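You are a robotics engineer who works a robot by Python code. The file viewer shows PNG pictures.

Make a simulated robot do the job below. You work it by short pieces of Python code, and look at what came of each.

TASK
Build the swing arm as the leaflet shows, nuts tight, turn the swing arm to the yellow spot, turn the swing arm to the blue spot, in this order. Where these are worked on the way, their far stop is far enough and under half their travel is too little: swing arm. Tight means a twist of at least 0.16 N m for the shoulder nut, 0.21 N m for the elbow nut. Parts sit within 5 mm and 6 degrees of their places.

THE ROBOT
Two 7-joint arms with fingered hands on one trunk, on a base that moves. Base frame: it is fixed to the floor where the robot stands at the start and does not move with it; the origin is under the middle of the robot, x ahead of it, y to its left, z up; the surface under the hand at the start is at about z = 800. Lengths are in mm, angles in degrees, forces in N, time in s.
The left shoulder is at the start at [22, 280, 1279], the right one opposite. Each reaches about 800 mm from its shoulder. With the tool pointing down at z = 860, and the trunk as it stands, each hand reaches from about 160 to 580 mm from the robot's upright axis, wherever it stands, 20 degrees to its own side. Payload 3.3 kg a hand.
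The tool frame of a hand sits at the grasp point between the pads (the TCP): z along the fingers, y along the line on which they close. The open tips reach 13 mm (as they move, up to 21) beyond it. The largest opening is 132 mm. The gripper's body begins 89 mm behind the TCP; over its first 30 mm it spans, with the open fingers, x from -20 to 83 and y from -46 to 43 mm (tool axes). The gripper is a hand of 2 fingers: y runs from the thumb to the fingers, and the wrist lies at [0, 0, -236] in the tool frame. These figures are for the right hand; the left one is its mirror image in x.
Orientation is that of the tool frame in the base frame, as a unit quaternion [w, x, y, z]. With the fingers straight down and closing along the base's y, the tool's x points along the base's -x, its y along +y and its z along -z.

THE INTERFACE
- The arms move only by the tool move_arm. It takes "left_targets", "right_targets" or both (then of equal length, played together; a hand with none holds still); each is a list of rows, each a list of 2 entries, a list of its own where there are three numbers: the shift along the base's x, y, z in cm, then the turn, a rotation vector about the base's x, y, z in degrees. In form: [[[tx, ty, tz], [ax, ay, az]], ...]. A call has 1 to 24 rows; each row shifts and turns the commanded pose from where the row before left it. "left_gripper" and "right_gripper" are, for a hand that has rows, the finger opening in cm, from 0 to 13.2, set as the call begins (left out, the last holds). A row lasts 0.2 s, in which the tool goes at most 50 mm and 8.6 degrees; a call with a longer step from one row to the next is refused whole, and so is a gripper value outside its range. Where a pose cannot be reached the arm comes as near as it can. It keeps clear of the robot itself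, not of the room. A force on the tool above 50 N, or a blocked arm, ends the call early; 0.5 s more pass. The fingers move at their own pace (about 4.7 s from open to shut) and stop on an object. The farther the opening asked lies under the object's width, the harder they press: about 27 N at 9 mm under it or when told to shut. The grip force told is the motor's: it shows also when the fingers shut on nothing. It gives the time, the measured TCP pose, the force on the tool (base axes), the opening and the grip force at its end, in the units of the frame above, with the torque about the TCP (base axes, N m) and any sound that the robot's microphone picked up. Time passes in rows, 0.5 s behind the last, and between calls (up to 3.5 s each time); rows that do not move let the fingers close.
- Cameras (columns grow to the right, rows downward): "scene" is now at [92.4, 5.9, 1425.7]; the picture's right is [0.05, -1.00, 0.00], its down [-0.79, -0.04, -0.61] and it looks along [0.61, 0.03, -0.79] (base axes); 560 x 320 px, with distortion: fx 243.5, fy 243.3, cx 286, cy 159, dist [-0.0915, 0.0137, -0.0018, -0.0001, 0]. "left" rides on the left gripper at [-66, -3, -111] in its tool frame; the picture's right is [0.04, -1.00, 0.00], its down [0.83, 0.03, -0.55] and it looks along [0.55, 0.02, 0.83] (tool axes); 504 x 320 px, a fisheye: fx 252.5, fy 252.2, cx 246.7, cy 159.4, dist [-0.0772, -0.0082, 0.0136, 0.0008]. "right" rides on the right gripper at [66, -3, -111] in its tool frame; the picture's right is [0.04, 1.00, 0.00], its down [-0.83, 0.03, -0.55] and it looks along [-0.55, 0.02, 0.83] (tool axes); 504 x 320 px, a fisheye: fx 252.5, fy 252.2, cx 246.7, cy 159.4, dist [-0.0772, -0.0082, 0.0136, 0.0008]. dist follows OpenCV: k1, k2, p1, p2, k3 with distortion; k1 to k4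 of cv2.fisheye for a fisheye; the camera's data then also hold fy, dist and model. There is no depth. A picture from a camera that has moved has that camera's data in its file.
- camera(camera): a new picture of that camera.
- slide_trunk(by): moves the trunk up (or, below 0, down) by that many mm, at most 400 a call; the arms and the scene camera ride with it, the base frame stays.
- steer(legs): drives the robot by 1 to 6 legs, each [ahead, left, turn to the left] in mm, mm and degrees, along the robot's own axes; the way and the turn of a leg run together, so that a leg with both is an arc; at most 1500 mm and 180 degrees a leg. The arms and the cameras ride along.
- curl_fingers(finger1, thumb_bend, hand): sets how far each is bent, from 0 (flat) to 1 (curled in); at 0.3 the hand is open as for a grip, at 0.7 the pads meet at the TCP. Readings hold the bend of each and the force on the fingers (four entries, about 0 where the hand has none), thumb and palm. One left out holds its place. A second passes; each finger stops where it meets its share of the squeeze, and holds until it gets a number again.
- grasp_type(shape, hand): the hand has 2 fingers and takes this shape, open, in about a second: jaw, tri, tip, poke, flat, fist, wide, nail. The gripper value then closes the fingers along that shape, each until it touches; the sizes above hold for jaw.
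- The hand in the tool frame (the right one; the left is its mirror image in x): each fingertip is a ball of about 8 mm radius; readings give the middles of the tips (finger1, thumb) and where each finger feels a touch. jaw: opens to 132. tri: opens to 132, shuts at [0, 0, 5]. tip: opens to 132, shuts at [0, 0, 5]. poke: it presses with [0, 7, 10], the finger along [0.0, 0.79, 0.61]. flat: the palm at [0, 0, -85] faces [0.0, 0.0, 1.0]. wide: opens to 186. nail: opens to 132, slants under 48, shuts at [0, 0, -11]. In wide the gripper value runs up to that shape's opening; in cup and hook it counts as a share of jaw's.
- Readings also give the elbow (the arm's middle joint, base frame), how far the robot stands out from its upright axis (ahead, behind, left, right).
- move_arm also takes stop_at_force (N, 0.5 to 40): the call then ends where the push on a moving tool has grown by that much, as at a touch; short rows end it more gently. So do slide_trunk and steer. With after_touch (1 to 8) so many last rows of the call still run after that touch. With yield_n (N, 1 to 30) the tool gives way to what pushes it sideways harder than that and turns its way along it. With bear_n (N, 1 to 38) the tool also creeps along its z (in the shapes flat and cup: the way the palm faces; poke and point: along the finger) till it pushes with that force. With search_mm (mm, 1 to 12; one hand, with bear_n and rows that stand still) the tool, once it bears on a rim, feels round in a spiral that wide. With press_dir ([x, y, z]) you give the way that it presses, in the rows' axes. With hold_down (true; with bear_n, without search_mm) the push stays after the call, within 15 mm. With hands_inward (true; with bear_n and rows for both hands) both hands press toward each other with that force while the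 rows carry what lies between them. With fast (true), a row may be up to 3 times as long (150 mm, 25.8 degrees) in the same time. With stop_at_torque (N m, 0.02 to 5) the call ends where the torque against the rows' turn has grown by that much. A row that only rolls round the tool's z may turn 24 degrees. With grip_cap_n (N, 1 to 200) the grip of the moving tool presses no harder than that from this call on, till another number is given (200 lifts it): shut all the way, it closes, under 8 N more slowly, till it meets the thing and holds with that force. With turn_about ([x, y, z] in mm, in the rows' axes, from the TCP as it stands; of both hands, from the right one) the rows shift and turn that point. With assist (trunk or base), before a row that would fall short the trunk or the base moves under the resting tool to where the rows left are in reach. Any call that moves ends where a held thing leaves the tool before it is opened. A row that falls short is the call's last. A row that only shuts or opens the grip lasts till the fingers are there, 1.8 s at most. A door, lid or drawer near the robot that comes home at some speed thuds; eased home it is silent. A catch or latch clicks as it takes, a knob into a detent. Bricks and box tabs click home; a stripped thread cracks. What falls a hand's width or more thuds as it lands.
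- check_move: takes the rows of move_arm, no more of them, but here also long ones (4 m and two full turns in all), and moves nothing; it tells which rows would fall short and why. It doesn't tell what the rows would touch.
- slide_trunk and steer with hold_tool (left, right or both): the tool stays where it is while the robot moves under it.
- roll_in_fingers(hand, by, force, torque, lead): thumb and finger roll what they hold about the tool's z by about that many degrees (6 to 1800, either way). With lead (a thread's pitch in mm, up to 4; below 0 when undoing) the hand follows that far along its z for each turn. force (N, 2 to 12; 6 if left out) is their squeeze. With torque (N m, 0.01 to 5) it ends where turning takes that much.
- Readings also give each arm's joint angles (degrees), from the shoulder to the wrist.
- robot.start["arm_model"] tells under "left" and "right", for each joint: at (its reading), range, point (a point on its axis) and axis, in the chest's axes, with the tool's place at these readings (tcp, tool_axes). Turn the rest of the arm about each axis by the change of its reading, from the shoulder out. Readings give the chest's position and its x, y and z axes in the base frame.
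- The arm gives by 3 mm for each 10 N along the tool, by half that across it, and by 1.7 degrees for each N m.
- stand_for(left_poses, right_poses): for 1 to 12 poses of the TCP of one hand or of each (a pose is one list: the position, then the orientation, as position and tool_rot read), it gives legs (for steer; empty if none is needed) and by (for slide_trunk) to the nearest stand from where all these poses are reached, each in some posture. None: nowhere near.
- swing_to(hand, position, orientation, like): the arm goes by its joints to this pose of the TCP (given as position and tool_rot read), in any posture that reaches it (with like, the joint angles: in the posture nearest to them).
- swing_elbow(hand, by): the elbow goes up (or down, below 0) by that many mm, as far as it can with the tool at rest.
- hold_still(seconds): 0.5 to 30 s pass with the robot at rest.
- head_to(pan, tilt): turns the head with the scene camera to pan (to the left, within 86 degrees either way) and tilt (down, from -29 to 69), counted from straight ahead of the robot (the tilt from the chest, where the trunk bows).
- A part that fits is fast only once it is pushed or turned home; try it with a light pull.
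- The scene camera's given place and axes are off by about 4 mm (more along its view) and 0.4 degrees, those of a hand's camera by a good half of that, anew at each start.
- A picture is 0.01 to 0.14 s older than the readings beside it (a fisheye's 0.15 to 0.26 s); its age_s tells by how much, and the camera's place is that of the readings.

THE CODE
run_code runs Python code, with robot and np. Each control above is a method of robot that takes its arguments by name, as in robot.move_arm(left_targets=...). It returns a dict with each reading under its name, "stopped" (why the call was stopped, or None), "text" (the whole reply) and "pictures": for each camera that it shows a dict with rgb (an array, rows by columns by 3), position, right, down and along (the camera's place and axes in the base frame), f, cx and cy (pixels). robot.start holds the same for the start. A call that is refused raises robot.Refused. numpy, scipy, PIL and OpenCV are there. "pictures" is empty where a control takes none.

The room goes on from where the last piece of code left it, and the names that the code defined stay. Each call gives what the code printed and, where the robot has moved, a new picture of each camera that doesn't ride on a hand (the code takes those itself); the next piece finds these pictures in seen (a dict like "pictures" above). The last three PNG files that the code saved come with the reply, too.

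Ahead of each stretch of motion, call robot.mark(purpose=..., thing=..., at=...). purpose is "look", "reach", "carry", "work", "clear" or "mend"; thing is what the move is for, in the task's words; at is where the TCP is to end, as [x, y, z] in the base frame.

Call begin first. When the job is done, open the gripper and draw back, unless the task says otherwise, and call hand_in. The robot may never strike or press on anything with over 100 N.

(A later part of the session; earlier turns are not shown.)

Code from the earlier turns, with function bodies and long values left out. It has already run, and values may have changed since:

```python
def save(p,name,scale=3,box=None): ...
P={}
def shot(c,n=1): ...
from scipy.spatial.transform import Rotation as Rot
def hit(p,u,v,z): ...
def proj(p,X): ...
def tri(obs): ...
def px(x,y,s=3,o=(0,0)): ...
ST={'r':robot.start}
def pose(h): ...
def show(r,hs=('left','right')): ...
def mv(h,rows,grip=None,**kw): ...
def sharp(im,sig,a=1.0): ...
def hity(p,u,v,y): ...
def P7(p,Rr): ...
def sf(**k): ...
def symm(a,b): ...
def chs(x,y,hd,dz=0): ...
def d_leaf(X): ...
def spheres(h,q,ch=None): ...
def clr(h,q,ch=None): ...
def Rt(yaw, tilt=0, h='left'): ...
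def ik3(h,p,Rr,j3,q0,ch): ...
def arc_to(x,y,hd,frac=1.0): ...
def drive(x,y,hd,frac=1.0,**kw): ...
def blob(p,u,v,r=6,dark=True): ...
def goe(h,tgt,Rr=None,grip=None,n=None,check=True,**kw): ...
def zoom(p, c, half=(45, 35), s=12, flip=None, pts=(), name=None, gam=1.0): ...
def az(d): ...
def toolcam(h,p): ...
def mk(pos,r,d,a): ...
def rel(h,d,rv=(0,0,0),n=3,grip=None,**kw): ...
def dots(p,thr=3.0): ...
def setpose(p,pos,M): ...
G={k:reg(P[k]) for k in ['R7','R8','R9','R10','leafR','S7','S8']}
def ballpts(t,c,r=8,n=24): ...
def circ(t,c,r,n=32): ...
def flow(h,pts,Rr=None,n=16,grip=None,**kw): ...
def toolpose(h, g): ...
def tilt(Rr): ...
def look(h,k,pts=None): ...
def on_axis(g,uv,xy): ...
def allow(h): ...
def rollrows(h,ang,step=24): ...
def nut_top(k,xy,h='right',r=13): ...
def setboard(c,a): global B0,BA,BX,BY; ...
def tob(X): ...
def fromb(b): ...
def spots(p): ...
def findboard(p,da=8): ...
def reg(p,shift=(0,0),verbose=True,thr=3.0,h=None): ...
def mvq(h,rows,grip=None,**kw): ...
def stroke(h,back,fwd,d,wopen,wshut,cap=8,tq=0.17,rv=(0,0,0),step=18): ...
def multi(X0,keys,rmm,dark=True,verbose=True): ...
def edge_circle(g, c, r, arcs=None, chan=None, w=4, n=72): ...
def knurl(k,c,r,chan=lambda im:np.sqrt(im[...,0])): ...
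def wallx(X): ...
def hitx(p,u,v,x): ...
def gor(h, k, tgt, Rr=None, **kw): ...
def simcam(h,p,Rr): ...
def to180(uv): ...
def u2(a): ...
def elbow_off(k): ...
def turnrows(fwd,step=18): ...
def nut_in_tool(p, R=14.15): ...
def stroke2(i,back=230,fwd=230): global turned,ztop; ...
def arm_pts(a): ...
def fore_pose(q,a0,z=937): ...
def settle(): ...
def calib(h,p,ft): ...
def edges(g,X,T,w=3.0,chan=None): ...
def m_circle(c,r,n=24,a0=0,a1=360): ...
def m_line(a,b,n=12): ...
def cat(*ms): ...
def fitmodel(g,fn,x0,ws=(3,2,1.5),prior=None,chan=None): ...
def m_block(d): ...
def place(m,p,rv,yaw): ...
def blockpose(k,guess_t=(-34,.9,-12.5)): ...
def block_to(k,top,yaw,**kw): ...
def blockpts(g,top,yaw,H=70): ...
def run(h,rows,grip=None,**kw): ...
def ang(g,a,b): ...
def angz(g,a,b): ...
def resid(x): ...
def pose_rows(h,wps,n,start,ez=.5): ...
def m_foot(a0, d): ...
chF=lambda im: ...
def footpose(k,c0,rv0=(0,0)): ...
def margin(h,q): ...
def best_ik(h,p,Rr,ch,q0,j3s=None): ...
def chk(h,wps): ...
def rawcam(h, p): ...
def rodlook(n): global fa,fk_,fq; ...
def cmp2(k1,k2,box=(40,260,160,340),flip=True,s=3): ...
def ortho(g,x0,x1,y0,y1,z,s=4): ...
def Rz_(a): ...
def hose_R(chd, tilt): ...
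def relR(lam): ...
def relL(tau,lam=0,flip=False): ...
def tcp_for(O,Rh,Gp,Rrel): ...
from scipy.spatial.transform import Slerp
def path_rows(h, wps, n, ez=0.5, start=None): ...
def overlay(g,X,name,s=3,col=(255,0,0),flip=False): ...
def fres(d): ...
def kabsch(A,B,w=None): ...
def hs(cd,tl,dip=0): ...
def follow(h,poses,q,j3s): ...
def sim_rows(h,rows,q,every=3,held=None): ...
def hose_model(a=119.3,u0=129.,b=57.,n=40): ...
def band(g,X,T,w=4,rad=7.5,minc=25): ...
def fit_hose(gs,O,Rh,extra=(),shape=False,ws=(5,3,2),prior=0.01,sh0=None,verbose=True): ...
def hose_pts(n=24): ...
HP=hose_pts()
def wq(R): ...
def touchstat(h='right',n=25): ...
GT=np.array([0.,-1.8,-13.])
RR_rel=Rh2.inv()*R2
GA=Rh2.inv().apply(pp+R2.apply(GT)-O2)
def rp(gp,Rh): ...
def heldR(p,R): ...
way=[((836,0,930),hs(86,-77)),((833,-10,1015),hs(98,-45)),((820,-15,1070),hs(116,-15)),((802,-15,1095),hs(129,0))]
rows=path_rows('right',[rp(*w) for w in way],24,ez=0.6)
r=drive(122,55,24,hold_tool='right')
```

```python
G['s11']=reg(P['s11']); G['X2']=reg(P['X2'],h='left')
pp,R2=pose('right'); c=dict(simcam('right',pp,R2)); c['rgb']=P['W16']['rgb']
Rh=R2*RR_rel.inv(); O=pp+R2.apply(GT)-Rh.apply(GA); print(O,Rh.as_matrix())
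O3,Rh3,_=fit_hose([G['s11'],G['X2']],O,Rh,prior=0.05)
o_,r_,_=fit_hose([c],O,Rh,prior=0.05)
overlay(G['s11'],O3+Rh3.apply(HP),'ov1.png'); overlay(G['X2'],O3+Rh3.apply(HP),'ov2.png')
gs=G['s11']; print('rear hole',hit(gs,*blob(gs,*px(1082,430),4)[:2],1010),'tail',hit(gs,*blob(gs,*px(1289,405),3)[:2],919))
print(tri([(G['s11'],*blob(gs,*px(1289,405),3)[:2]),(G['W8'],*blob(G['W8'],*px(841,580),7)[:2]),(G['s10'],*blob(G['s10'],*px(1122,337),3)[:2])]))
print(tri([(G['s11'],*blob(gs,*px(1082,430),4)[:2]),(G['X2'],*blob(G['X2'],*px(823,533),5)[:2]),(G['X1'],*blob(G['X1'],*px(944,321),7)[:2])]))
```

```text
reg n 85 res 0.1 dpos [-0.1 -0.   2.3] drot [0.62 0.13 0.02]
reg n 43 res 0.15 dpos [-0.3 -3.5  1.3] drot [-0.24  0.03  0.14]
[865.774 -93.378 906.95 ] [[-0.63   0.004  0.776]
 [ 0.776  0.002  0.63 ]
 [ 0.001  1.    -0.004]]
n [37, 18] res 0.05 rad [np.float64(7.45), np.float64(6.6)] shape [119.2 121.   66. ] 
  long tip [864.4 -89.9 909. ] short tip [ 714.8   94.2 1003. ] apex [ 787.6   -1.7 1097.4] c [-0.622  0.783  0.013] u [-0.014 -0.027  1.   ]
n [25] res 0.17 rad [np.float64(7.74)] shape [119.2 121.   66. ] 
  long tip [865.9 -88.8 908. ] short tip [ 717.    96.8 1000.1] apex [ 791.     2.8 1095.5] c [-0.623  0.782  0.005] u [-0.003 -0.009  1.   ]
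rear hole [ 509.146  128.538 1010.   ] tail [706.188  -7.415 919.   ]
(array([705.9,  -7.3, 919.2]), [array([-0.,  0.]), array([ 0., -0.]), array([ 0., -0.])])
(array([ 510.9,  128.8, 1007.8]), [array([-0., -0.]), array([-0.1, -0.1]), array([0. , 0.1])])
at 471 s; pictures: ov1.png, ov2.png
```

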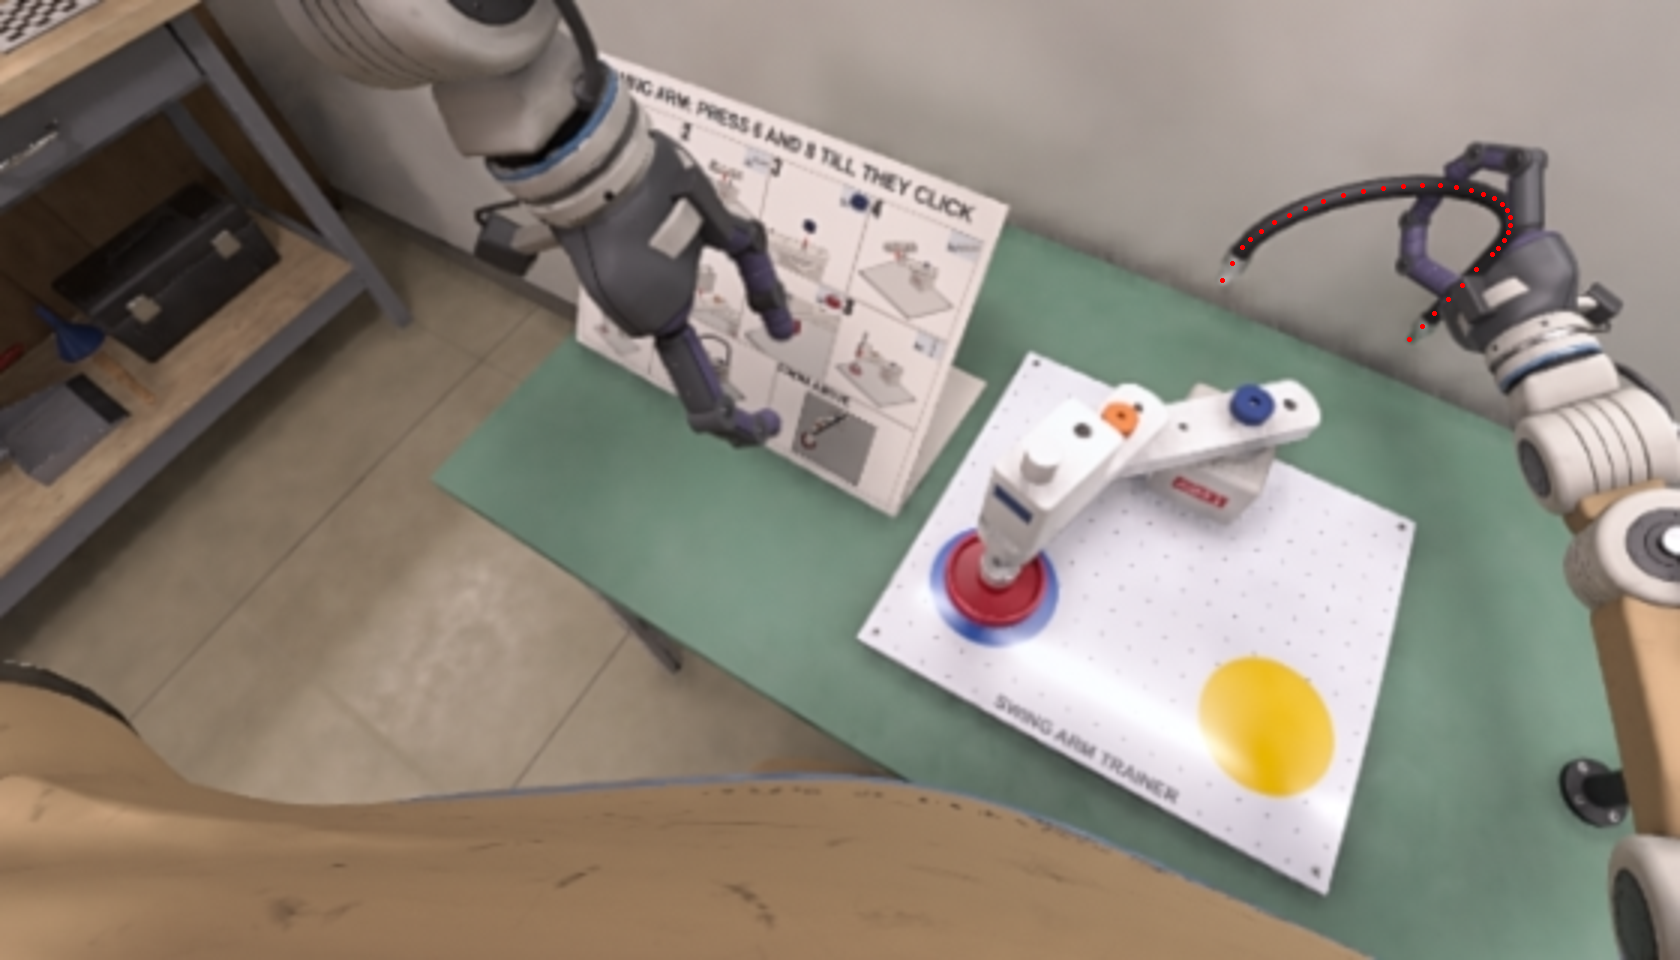

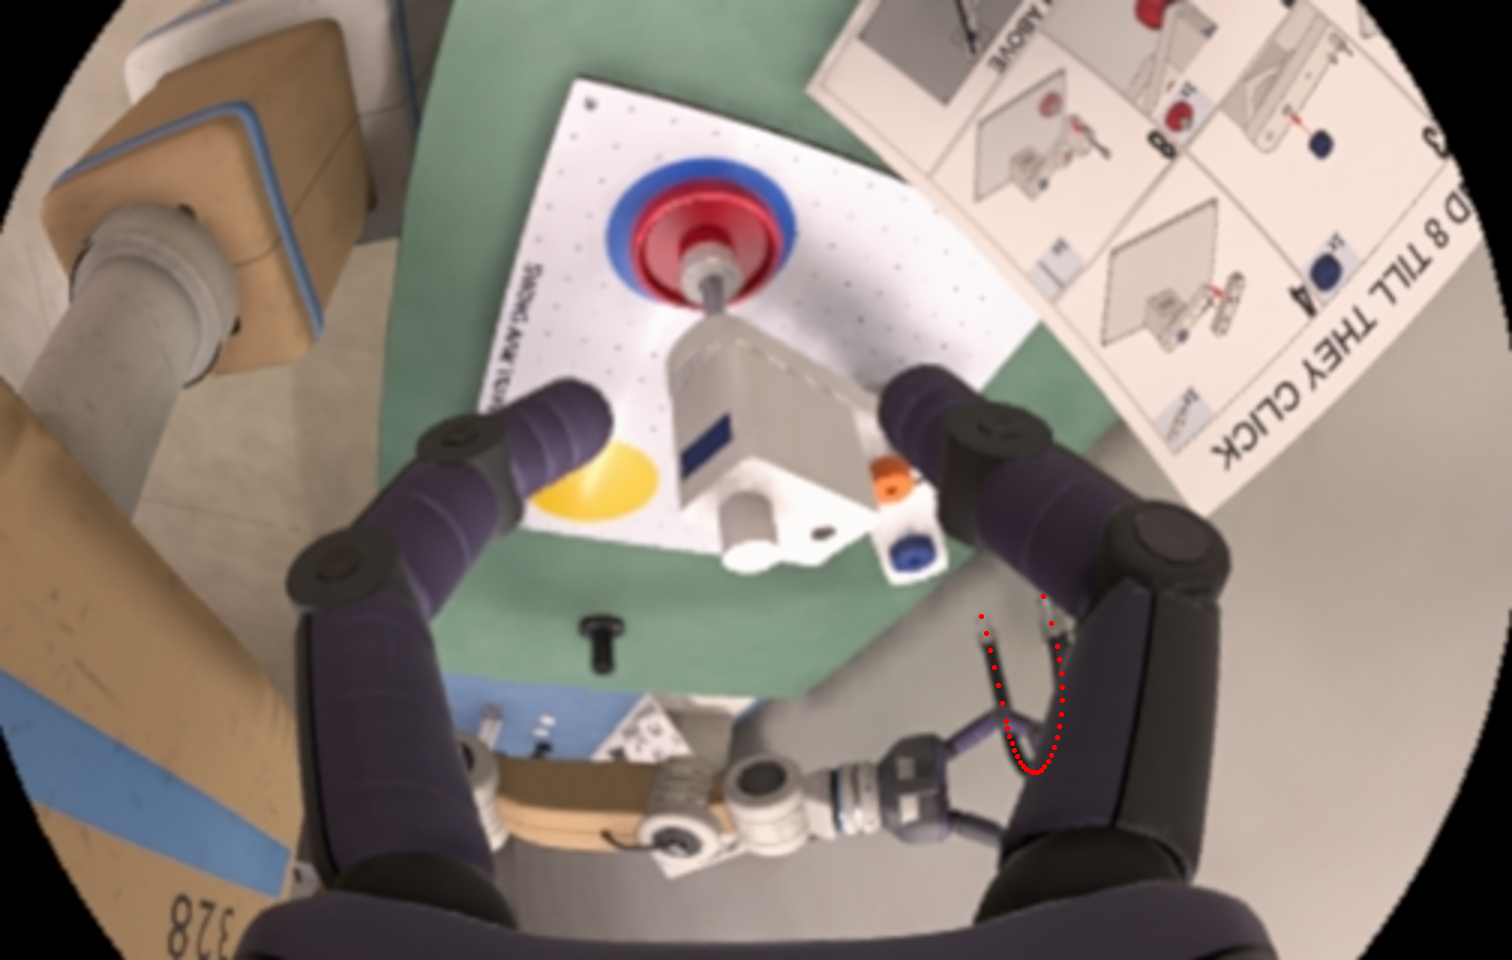

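```python
TH=np.array([706.0,-7.35,919.2]); HH=np.array([510.4,128.7,1008.6])
chd=np.degrees(np.arctan2(*(HH-TH)[1::-1])); RhM=hose_R(chd,0)
Rh3m=Rot.concatenate([Rh3,r_]).mean(); gp_now=O3+Rh3.apply(GA)
def tool_for(gp_now,Rh_now,gp_t,Rh_t):
    pp,R2=pose('right'); dR=Rh_t*Rh_now.inv(); return gp_t+dR.apply(pp-gp_now),dR*R2
gp_t=TH+[0,0,14]+RhM.apply(GA)
pT,RT=tool_for(gp_now,Rh3m,gp_t,RhM); print(pT)
pp,R2=pose('right'); Rm=Slerp([0,1],Rot.concatenate([R2,RT]))(0.5)
rows=path_rows('right',[(np.r_[((pp+pT)/2)[:2],pT[2]+3],Rm),(pT,RT)],14,ez=0.9)
sim_rows('right',rows,np.array(ST['r']['right_joint angles']),2,heldR)
robot.mark(purpose='carry',thing='hose',at=[float(pT[0]),float(pT[1]),float(pT[2]-33)])
r=run('right',rows); settle()
def hlook(n):
    P['s'+n]=shot('scene',6); G['s'+n]=reg(P['s'+n]); P['X'+n]=shot('left',6); G['X'+n]=reg(P['X'+n],h='left'); P['W'+n]=shot('right',4)
    return G['s'+n],G['X'+n]
gs,gl=hlook('20')
fa=zoom(gs,(400,112),(62,45),11,name='sz.png'); fl=zoom(gl,(290,205),(45,50),11,name='lz.png',flip=True); save(P['W20'],'W20.png',3)
```

```text
[ 634.738   62.918 1117.502]
right max step mm/deg 19.8 1.7
   1 [ 803.   -3. 1100.] [  14   29   -5   92  -12   -1 -142] 0 elb [ 392. -289. 1046.] wr [ 624. -156. 1077.] hose minz 912 maxx 857 tips [856. -88. 912.] [ 703.   94. 1003.]
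   3 [ 778.    7. 1110.] [  11   30   -4   99  -14   -3 -141] 0 elb [ 383. -297. 1044.] wr [ 605. -153. 1087.] hose minz 922 maxx 835 tips [834. -77. 922.] [ 674.  100. 1013.]
   5 [ 744.   20. 1119.] [   7   30   -4  106  -15   -6 -139] 0 elb [ 370. -307. 1042.] wr [ 581. -149. 1096.] hose minz 932 maxx 806 tips [805. -61. 932.] [ 635.  107. 1022.]
   7 [ 707.   35. 1120.] [   3   31   -5  112  -15   -7 -138] 0 elb [ 356. -315. 1040.] wr [ 554. -145. 1099.] hose minz 933 maxx 774 tips [773. -44. 933.] [ 594.  114. 1023.]
   9 [ 673.   48. 1120.] [   0   31   -5  117  -16   -7 -139] 0 elb [ 342. -321. 1038.] wr [ 530. -139. 1099.] hose minz 933 maxx 743 tips [743. -27. 933.] [ 555.  121. 1022.]
   11 [ 647.   58. 1119.] [  -1   31   -6  121  -16   -8 -139] 0 elb [ 332. -324. 1036.] wr [ 512. -135. 1099.] hose minz 932 maxx 720 tips [719. -14. 932.] [ 525.  126. 1021.]
   13 [ 635.   63. 1118.] [  -2   30   -7  122  -16   -8 -139] 0 elb [ 328. -325. 1035.] wr [ 504. -133. 1098.] hose minz 931 maxx 709 tips [709.  -8. 931.] [ 512.  128. 1020.]
t 475.1 stopped: None {'right_touch': [[0.0, 6.8, -13.0], [0.5, -9.0, -13.1]], "right joints allow a turn about the tool's z of": [320.0, -30.0]}
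   right [633.9, 63.5, 1118.1] [0.712, -0.64, 0.222, -0.185] F [-0.7, 0.4, -1.5] T [-0.01, -0.02, 0.02] w 10.0 g 22.0 q [-3.8, 31.1, -6.6, 123.2, -16.5, -8.2, -139.8]
   leaflet clearance 239 elbow [322.4, -327.8, 1035.1]
reg n 84 res 0.1 dpos [-0.3  0.   2.5] drot [0.63 0.13 0.03]
reg n 42 res 0.13 dpos [ 0.2 -0.5 -0.8] drot [-0.37 -0.07  0.08]
at 476 s; pictures: scene, sz.png, lz.png, W20.png
```

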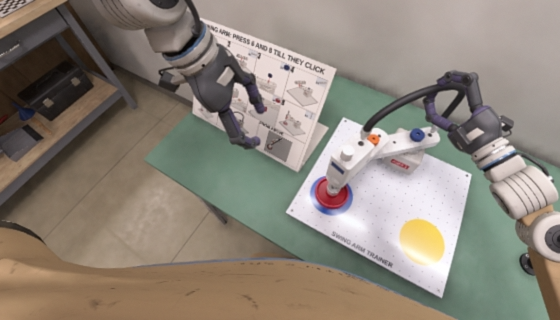

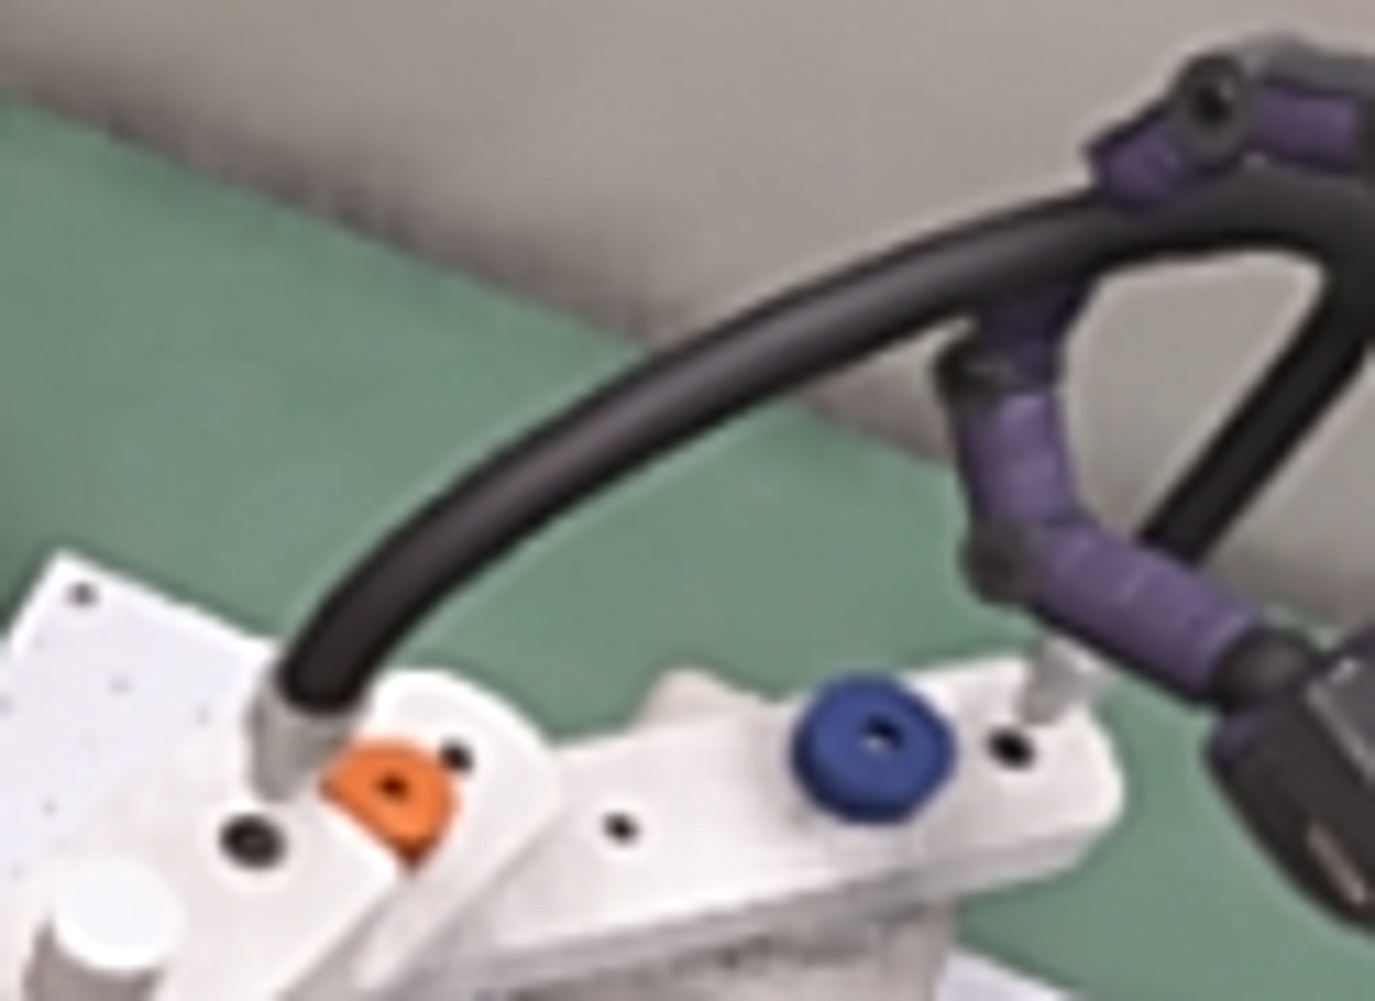

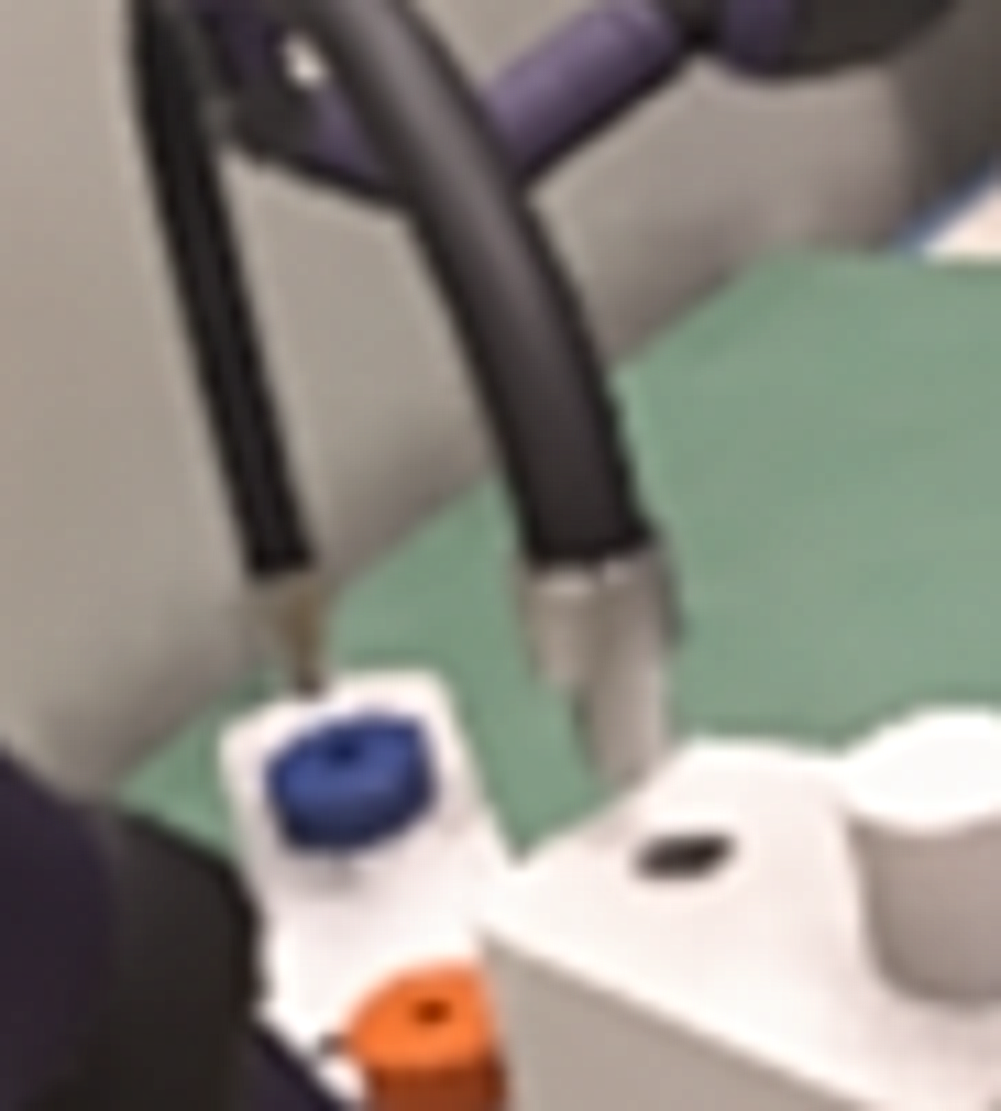

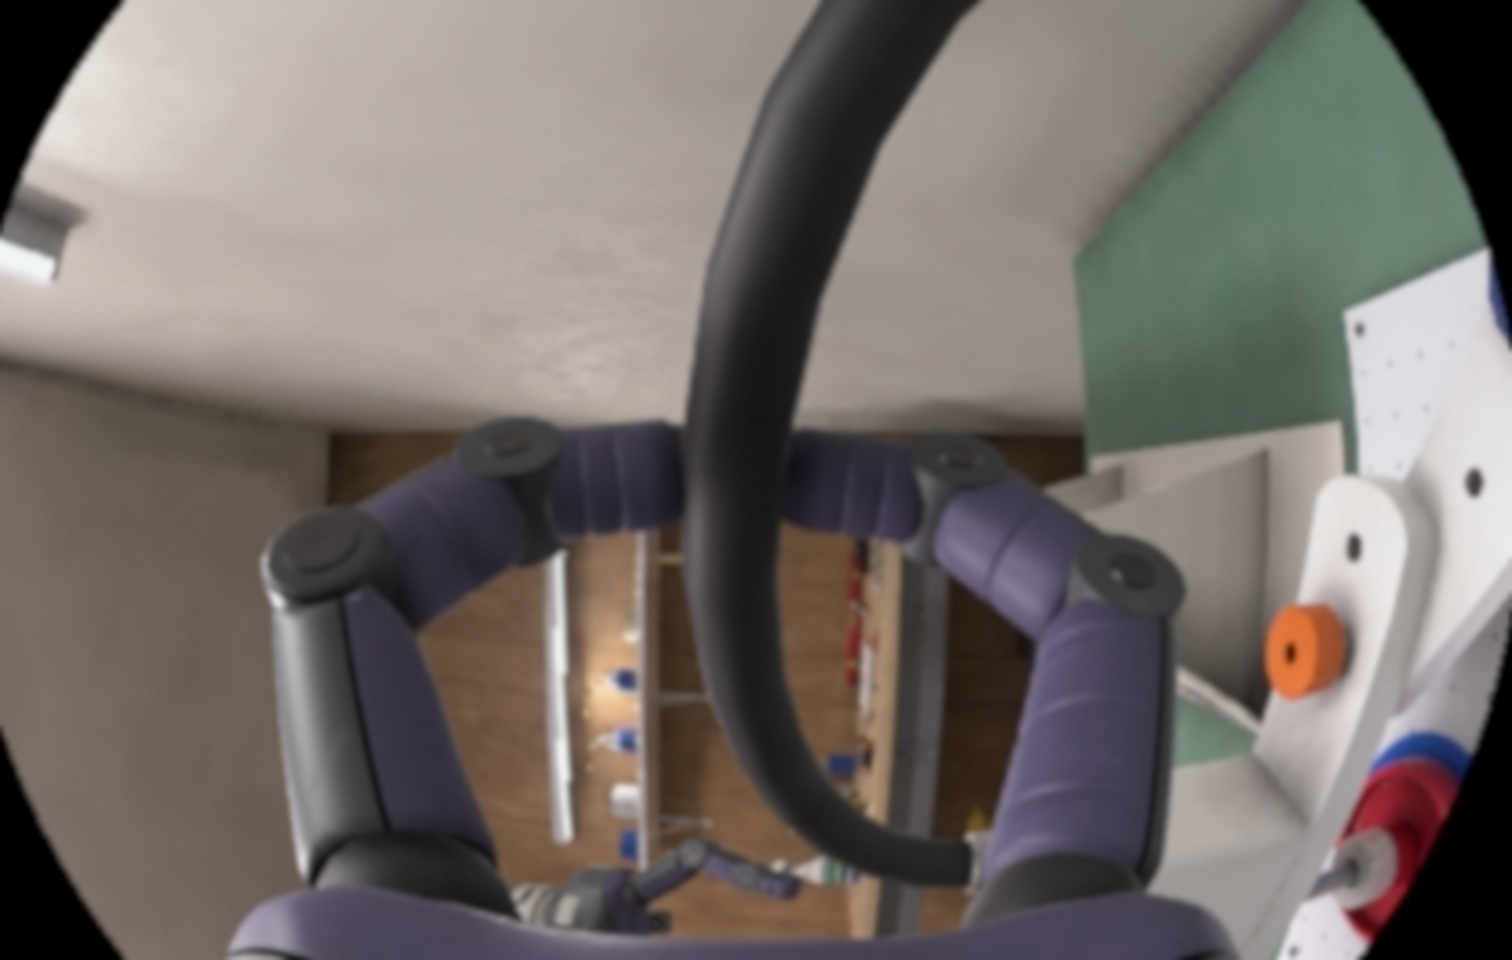

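```python
cM,uM,nM=RhM.as_matrix().T
def cn(d): return np.array([d@cM,d@nM,d[2]]).round(1)
Hs,res=tri([(gs,*fa(252,841)),(gl,*fl(685,857))]); print('hole',Hs,res)
Ts=hit(gs,*fa(1010,749),919.2); print('tail',Ts)
print('stud hole in nut',tri([(gs,*fa(884,735)),(gl,*fl(340,751))]))
S,res=tri([(gs,*fa(277,783)),(gl,*fl(632,770))]); print('short tip',S,res,cn(S-Hs))
L,res=tri([(gs,*fa(1040,711)),(gl,*fl(312,690))]); print('long tip',L,res,cn(L-Ts))
O=TH+[0,0,14]
O4,Rh4,sh=fit_hose([gs,gl],O,RhM,shape=True,prior=0.02)
print('long',cn(O4-Ts),'short',cn(O4+Rh4.apply([2*sh[0],90,0])-Hs),'u',(cn(Rh4.apply([0,1000,0]))/17.45).round(2))
def ring(C,r,n=16): return m_circle(np.array(C,float),r,n)[0]
Xs=np.vstack([O4+Rh4.apply(hose_model(*sh)[0]),ring(O4+Rh4.apply([0,38,0]),10),ring(O4,5.5,8),ring(O4+Rh4.apply([2*sh[0],128,0]),10),ring(O4+Rh4.apply([2*sh[0],90,0]),5.5,8)])
f1=zoom(gs,proj(gs,Hs+[0,0,25])[0],(16,16),28,name='z1.png',pts=proj(gs,Xs)); f2=zoom(gs,proj(gs,Ts+[0,0,30])[0],(16,16),28,name='z2.png',pts=proj(gs,Xs))
f3=zoom(gl,(290,197),(32,26),18,name='z3.png',flip=True,pts=proj(gl,np.vstack([Xs,ring(Ts,6.5,8)])))
```

```text
hole [ 511.   129.  1007.6] [array([-0. ,  0.1]), array([0.1, 0. ])]
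tail [705.825  -7.383 919.2  ]
stud hole in nut (array([673.9,  23.3, 938.6]), [array([ 0.1, -0.3]), array([-0.3, -0.2])])
short tip [ 516.1  129.6 1020.3] [array([-0. ,  0.1]), array([0.1, 0.1])] [-3.8  3.4 12.7]
long tip [709.7  -7.9 931.1] [array([ 0. , -0.1]), array([-0.1, -0.1])] [-3.5  1.8 11.9]
n [30, 22] res 0.04 rad [np.float64(7.49), np.float64(7.08)] shape [119.1 120.6  64.8] 
  long tip [707.7  -5.8 926.3] short tip [ 515.7  129.7 1025.4] apex [ 615.5   59.  1115.7] c [-0.816  0.577  0.034] u [ 0.027 -0.021  0.999]
long [-0.6  2.4  7.1] short [-3.5  3.3 16.8] u [-1.97 -0.1  57.27]
at 476 s; pictures: z1.png, z2.png, z3.png
```

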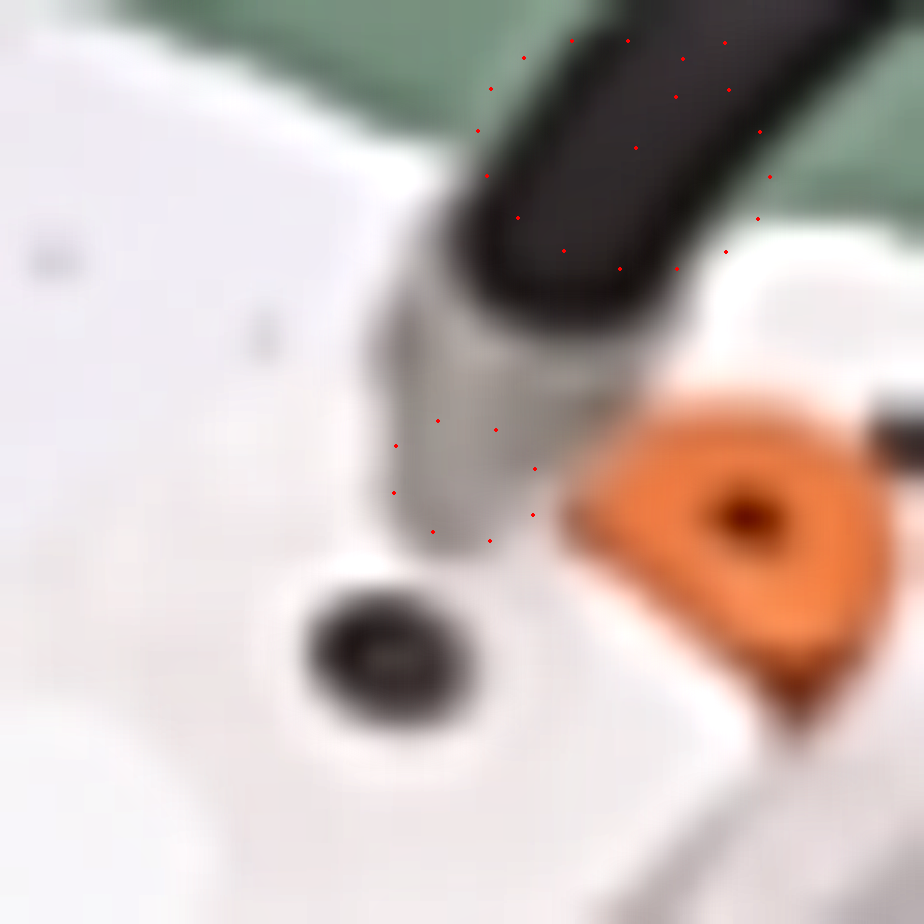

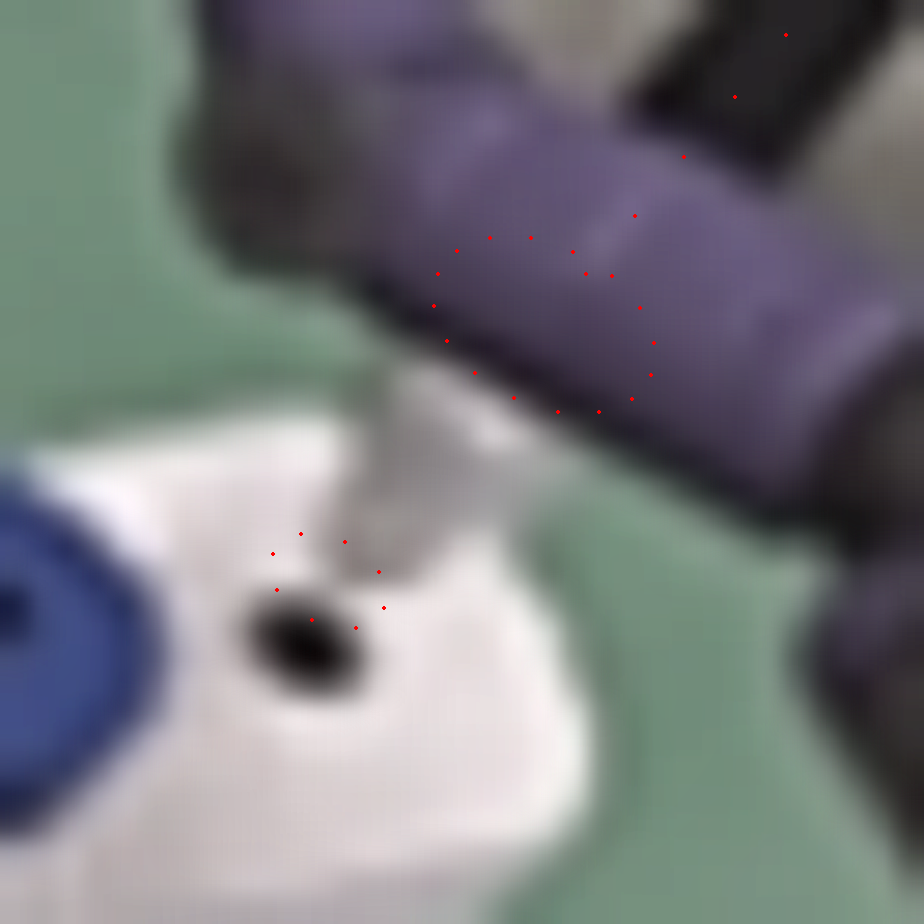

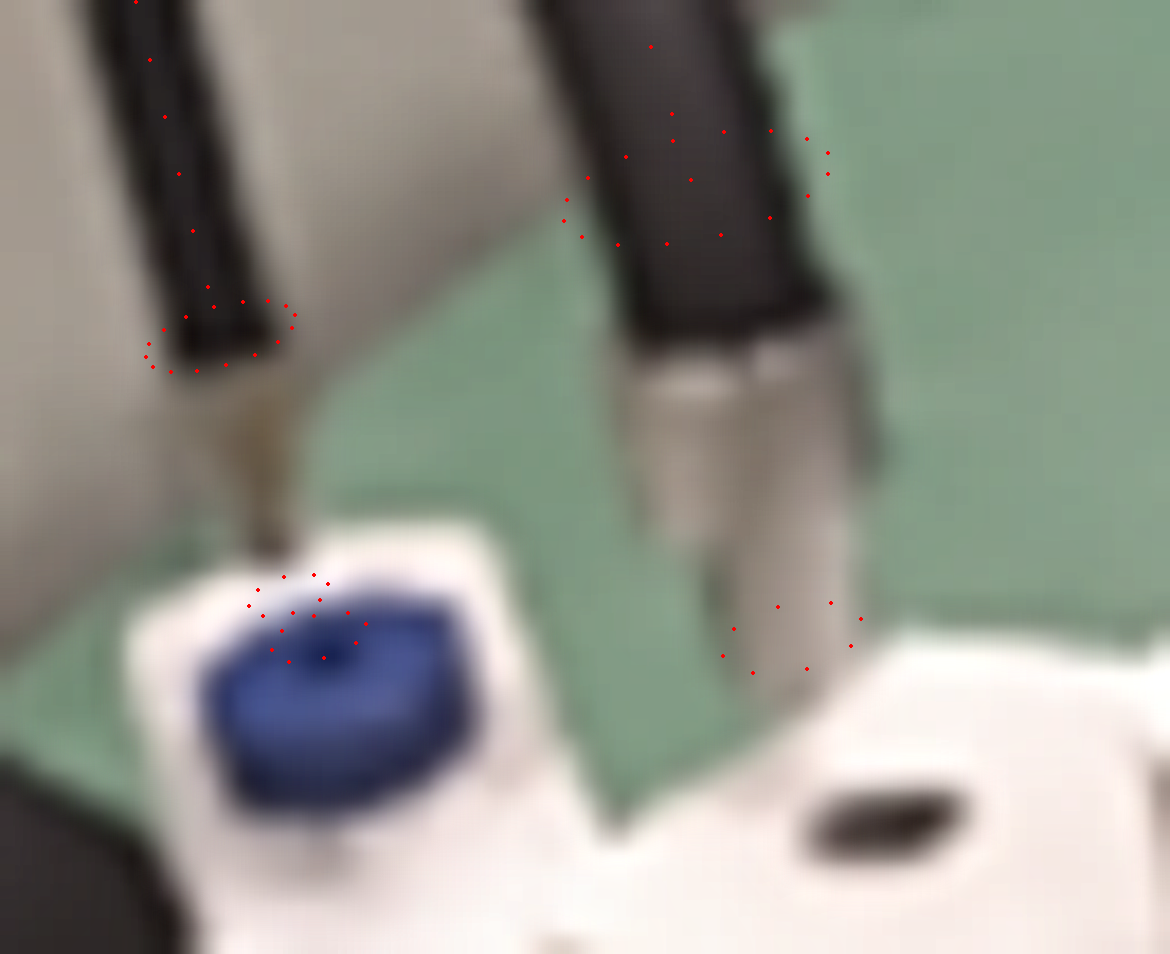

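```python
print('short junction',cn(tri([(gs,*f1(565,250)),(gl,*f3(730,320))])[0]-Hs))
print('short tip',cn(tri([(gs,*f1(458,500)),(gl,*f3(808,690))])[0]-Hs))
print('long tip',cn(tri([(gs,*f2(375,545)),(gl,*f3(272,546))])[0]-Ts))
d=3.6*cM-2.7*nM+[0,0,-9]
r=rel('right',d,(0,0,0.27),n=4); settle()
gs,gl=hlook('21')
def hz():
    global f1,f2,f3
    f1=zoom(gs,proj(gs,Hs+[0,0,15])[0],(14,14),30,name='z1.png',pts=proj(gs,np.array([Hs+[0,0,k] for k in range(0,41,5)])))
    f2=zoom(gs,proj(gs,Ts+[0,0,60])[0],(24,24),19,name='z2.png',pts=proj(gs,np.array([Ts+[0,0,k] for k in range(0,131,10)])))
    f3=zoom(gl,(290,197),(32,26),18,name='z3.png',flip=True,pts=proj(gl,np.array([Hs+[0,0,k] for k in range(0,41,5)]+[Ts+[0,0,k] for k in range(0,81,10)])))
hz()
```

```text
short junction [-3.2  3.2 44.4]
short tip [-4.   3.4 12.5]
long tip [-2.4  2.1 13.3]
t 476.8 stopped: None {'right_touch': [[0.7, 6.5, -13.1], [-0.3, -9.1, -13.5]], "right joints allow a turn about the tool's z of": [320.0, -30.0]}
   right [629.2, 62.0, 1108.3] [0.712, -0.641, 0.219, -0.183] F [0.3, -0.1, -0.7] T [-0.03, 0.04, -0.01] w 10.0 g 21.4 q [-5.2, 30.9, -6.8, 122.8, -16.1, -6.6, -140.9]
reg n 83 res 0.09 dpos [ 0.1 -0.3  2.9] drot [0.65 0.17 0.04]
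reg n 40 res 0.11 dpos [ 0.7 -0.5 -0.6] drot [-0.37  0.    0.07]
at 477 s; pictures: scene, z1.png, z2.png, z3.png
```

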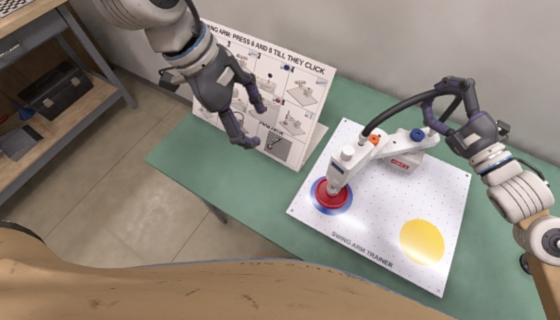

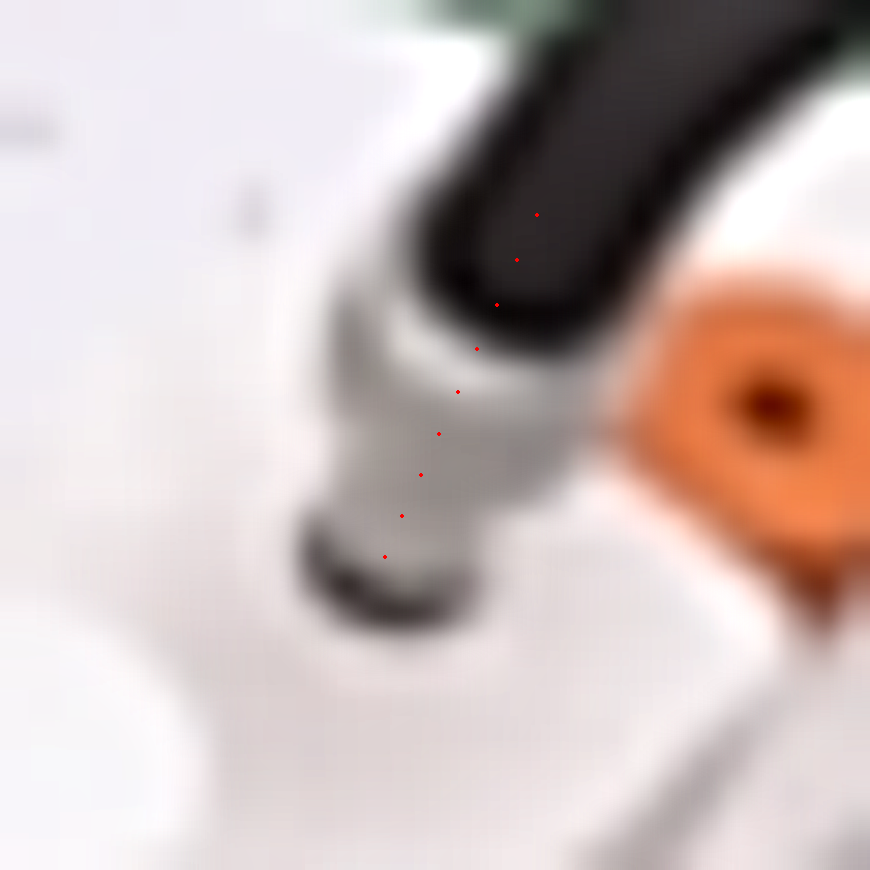

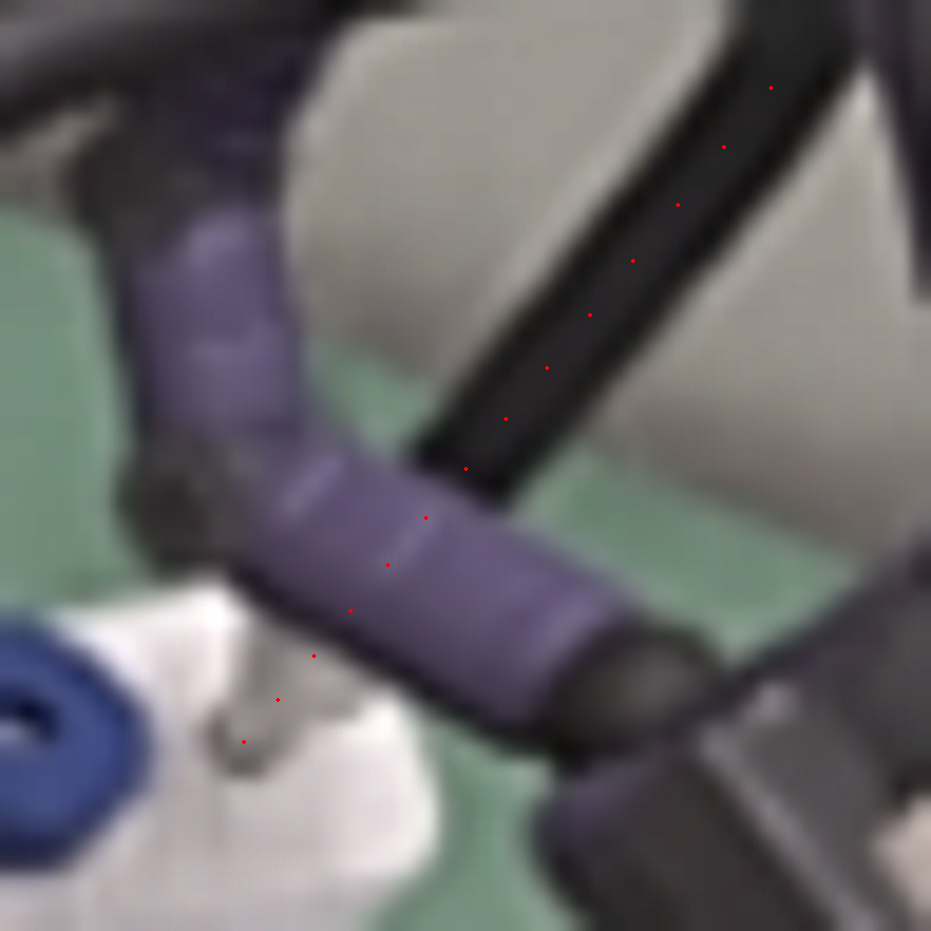

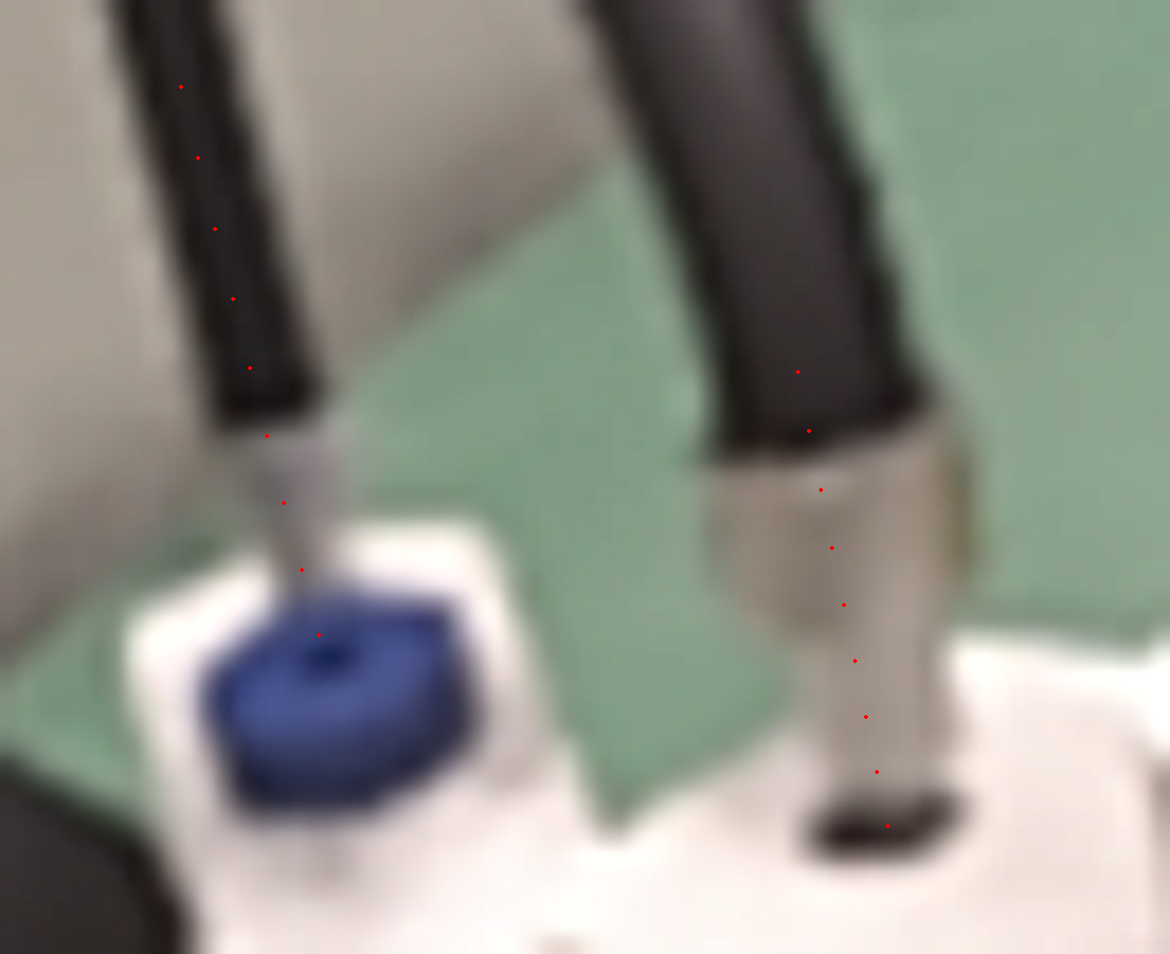

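```python
robot.mark(purpose='work',thing='hose',at=[629.5,62.4,1088.])
rows=[[[float(0.025*nM[0]),float(0.025*nM[1]),-0.1],[0,0,0]]]*2+[[[0,0,-0.1],[0,0,0]]]*6+[[[0,0,-0.15],[0,0,0]]]*6+[[[0,0,-0.1],[0,0,0]]]*7
r=mv('right',rows,stop_at_force=4); settle(); show(ST['r'],('right',))
gs,gl=hlook('22'); hz()
```

```text
t 482.2 stopped: stopped in row 21 (right hand): the force on the tool changed by as much as was asked; the commanded pose now lies on the row's line, as far along as the tool got {'right_touch': [[0.3, 7.2, -12.8], [0.1, -9.1, -12.9]], "right joints allow a turn about the tool's z of": [330.0, -30.0], 'stopped in row 21 (right hand)': "the force on the tool changed by as much as was asked; the commanded pose now lies on the row's line, as far along as the tool got"}
   right [630.2, 62.1, 1088.4] [0.712, -0.642, 0.219, -0.183] F [-0.3, 0.3, 0.7] T [0.01, 0.03, -0.01] w 10.0 g 21.6 q [-6.2, 30.1, -7.8, 119.2, -15.2, -2.9, -143.6]
t 482.7 stopped: None {'left_mean force': [0.49, -0.36, 0.08], 'right_mean force': [-0.09, 0.26, 0.62], 'right_touch': [[-0.1, 6.9, -12.3], [0.0, -9.1, -13.1]]}
   right [630.0, 62.4, 1088.2] [0.713, -0.641, 0.218, -0.184] F [-0.1, 0.2, 1.0] T [0.01, -0.01, -0.01] w 10.0 g 21.9 q [-6.2, 30.0, -7.9, 119.1, -15.1, -2.9, -143.7]
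reg n 86 res 0.1 dpos [0.6 0.2 3.1] drot [0.61 0.21 0.03]
reg n 39 res 0.14 dpos [ 0.1 -0.5 -0.9] drot [-0.37 -0.07  0.12]
at 483 s; pictures: scene, z1.png, z2.png, z3.png
```

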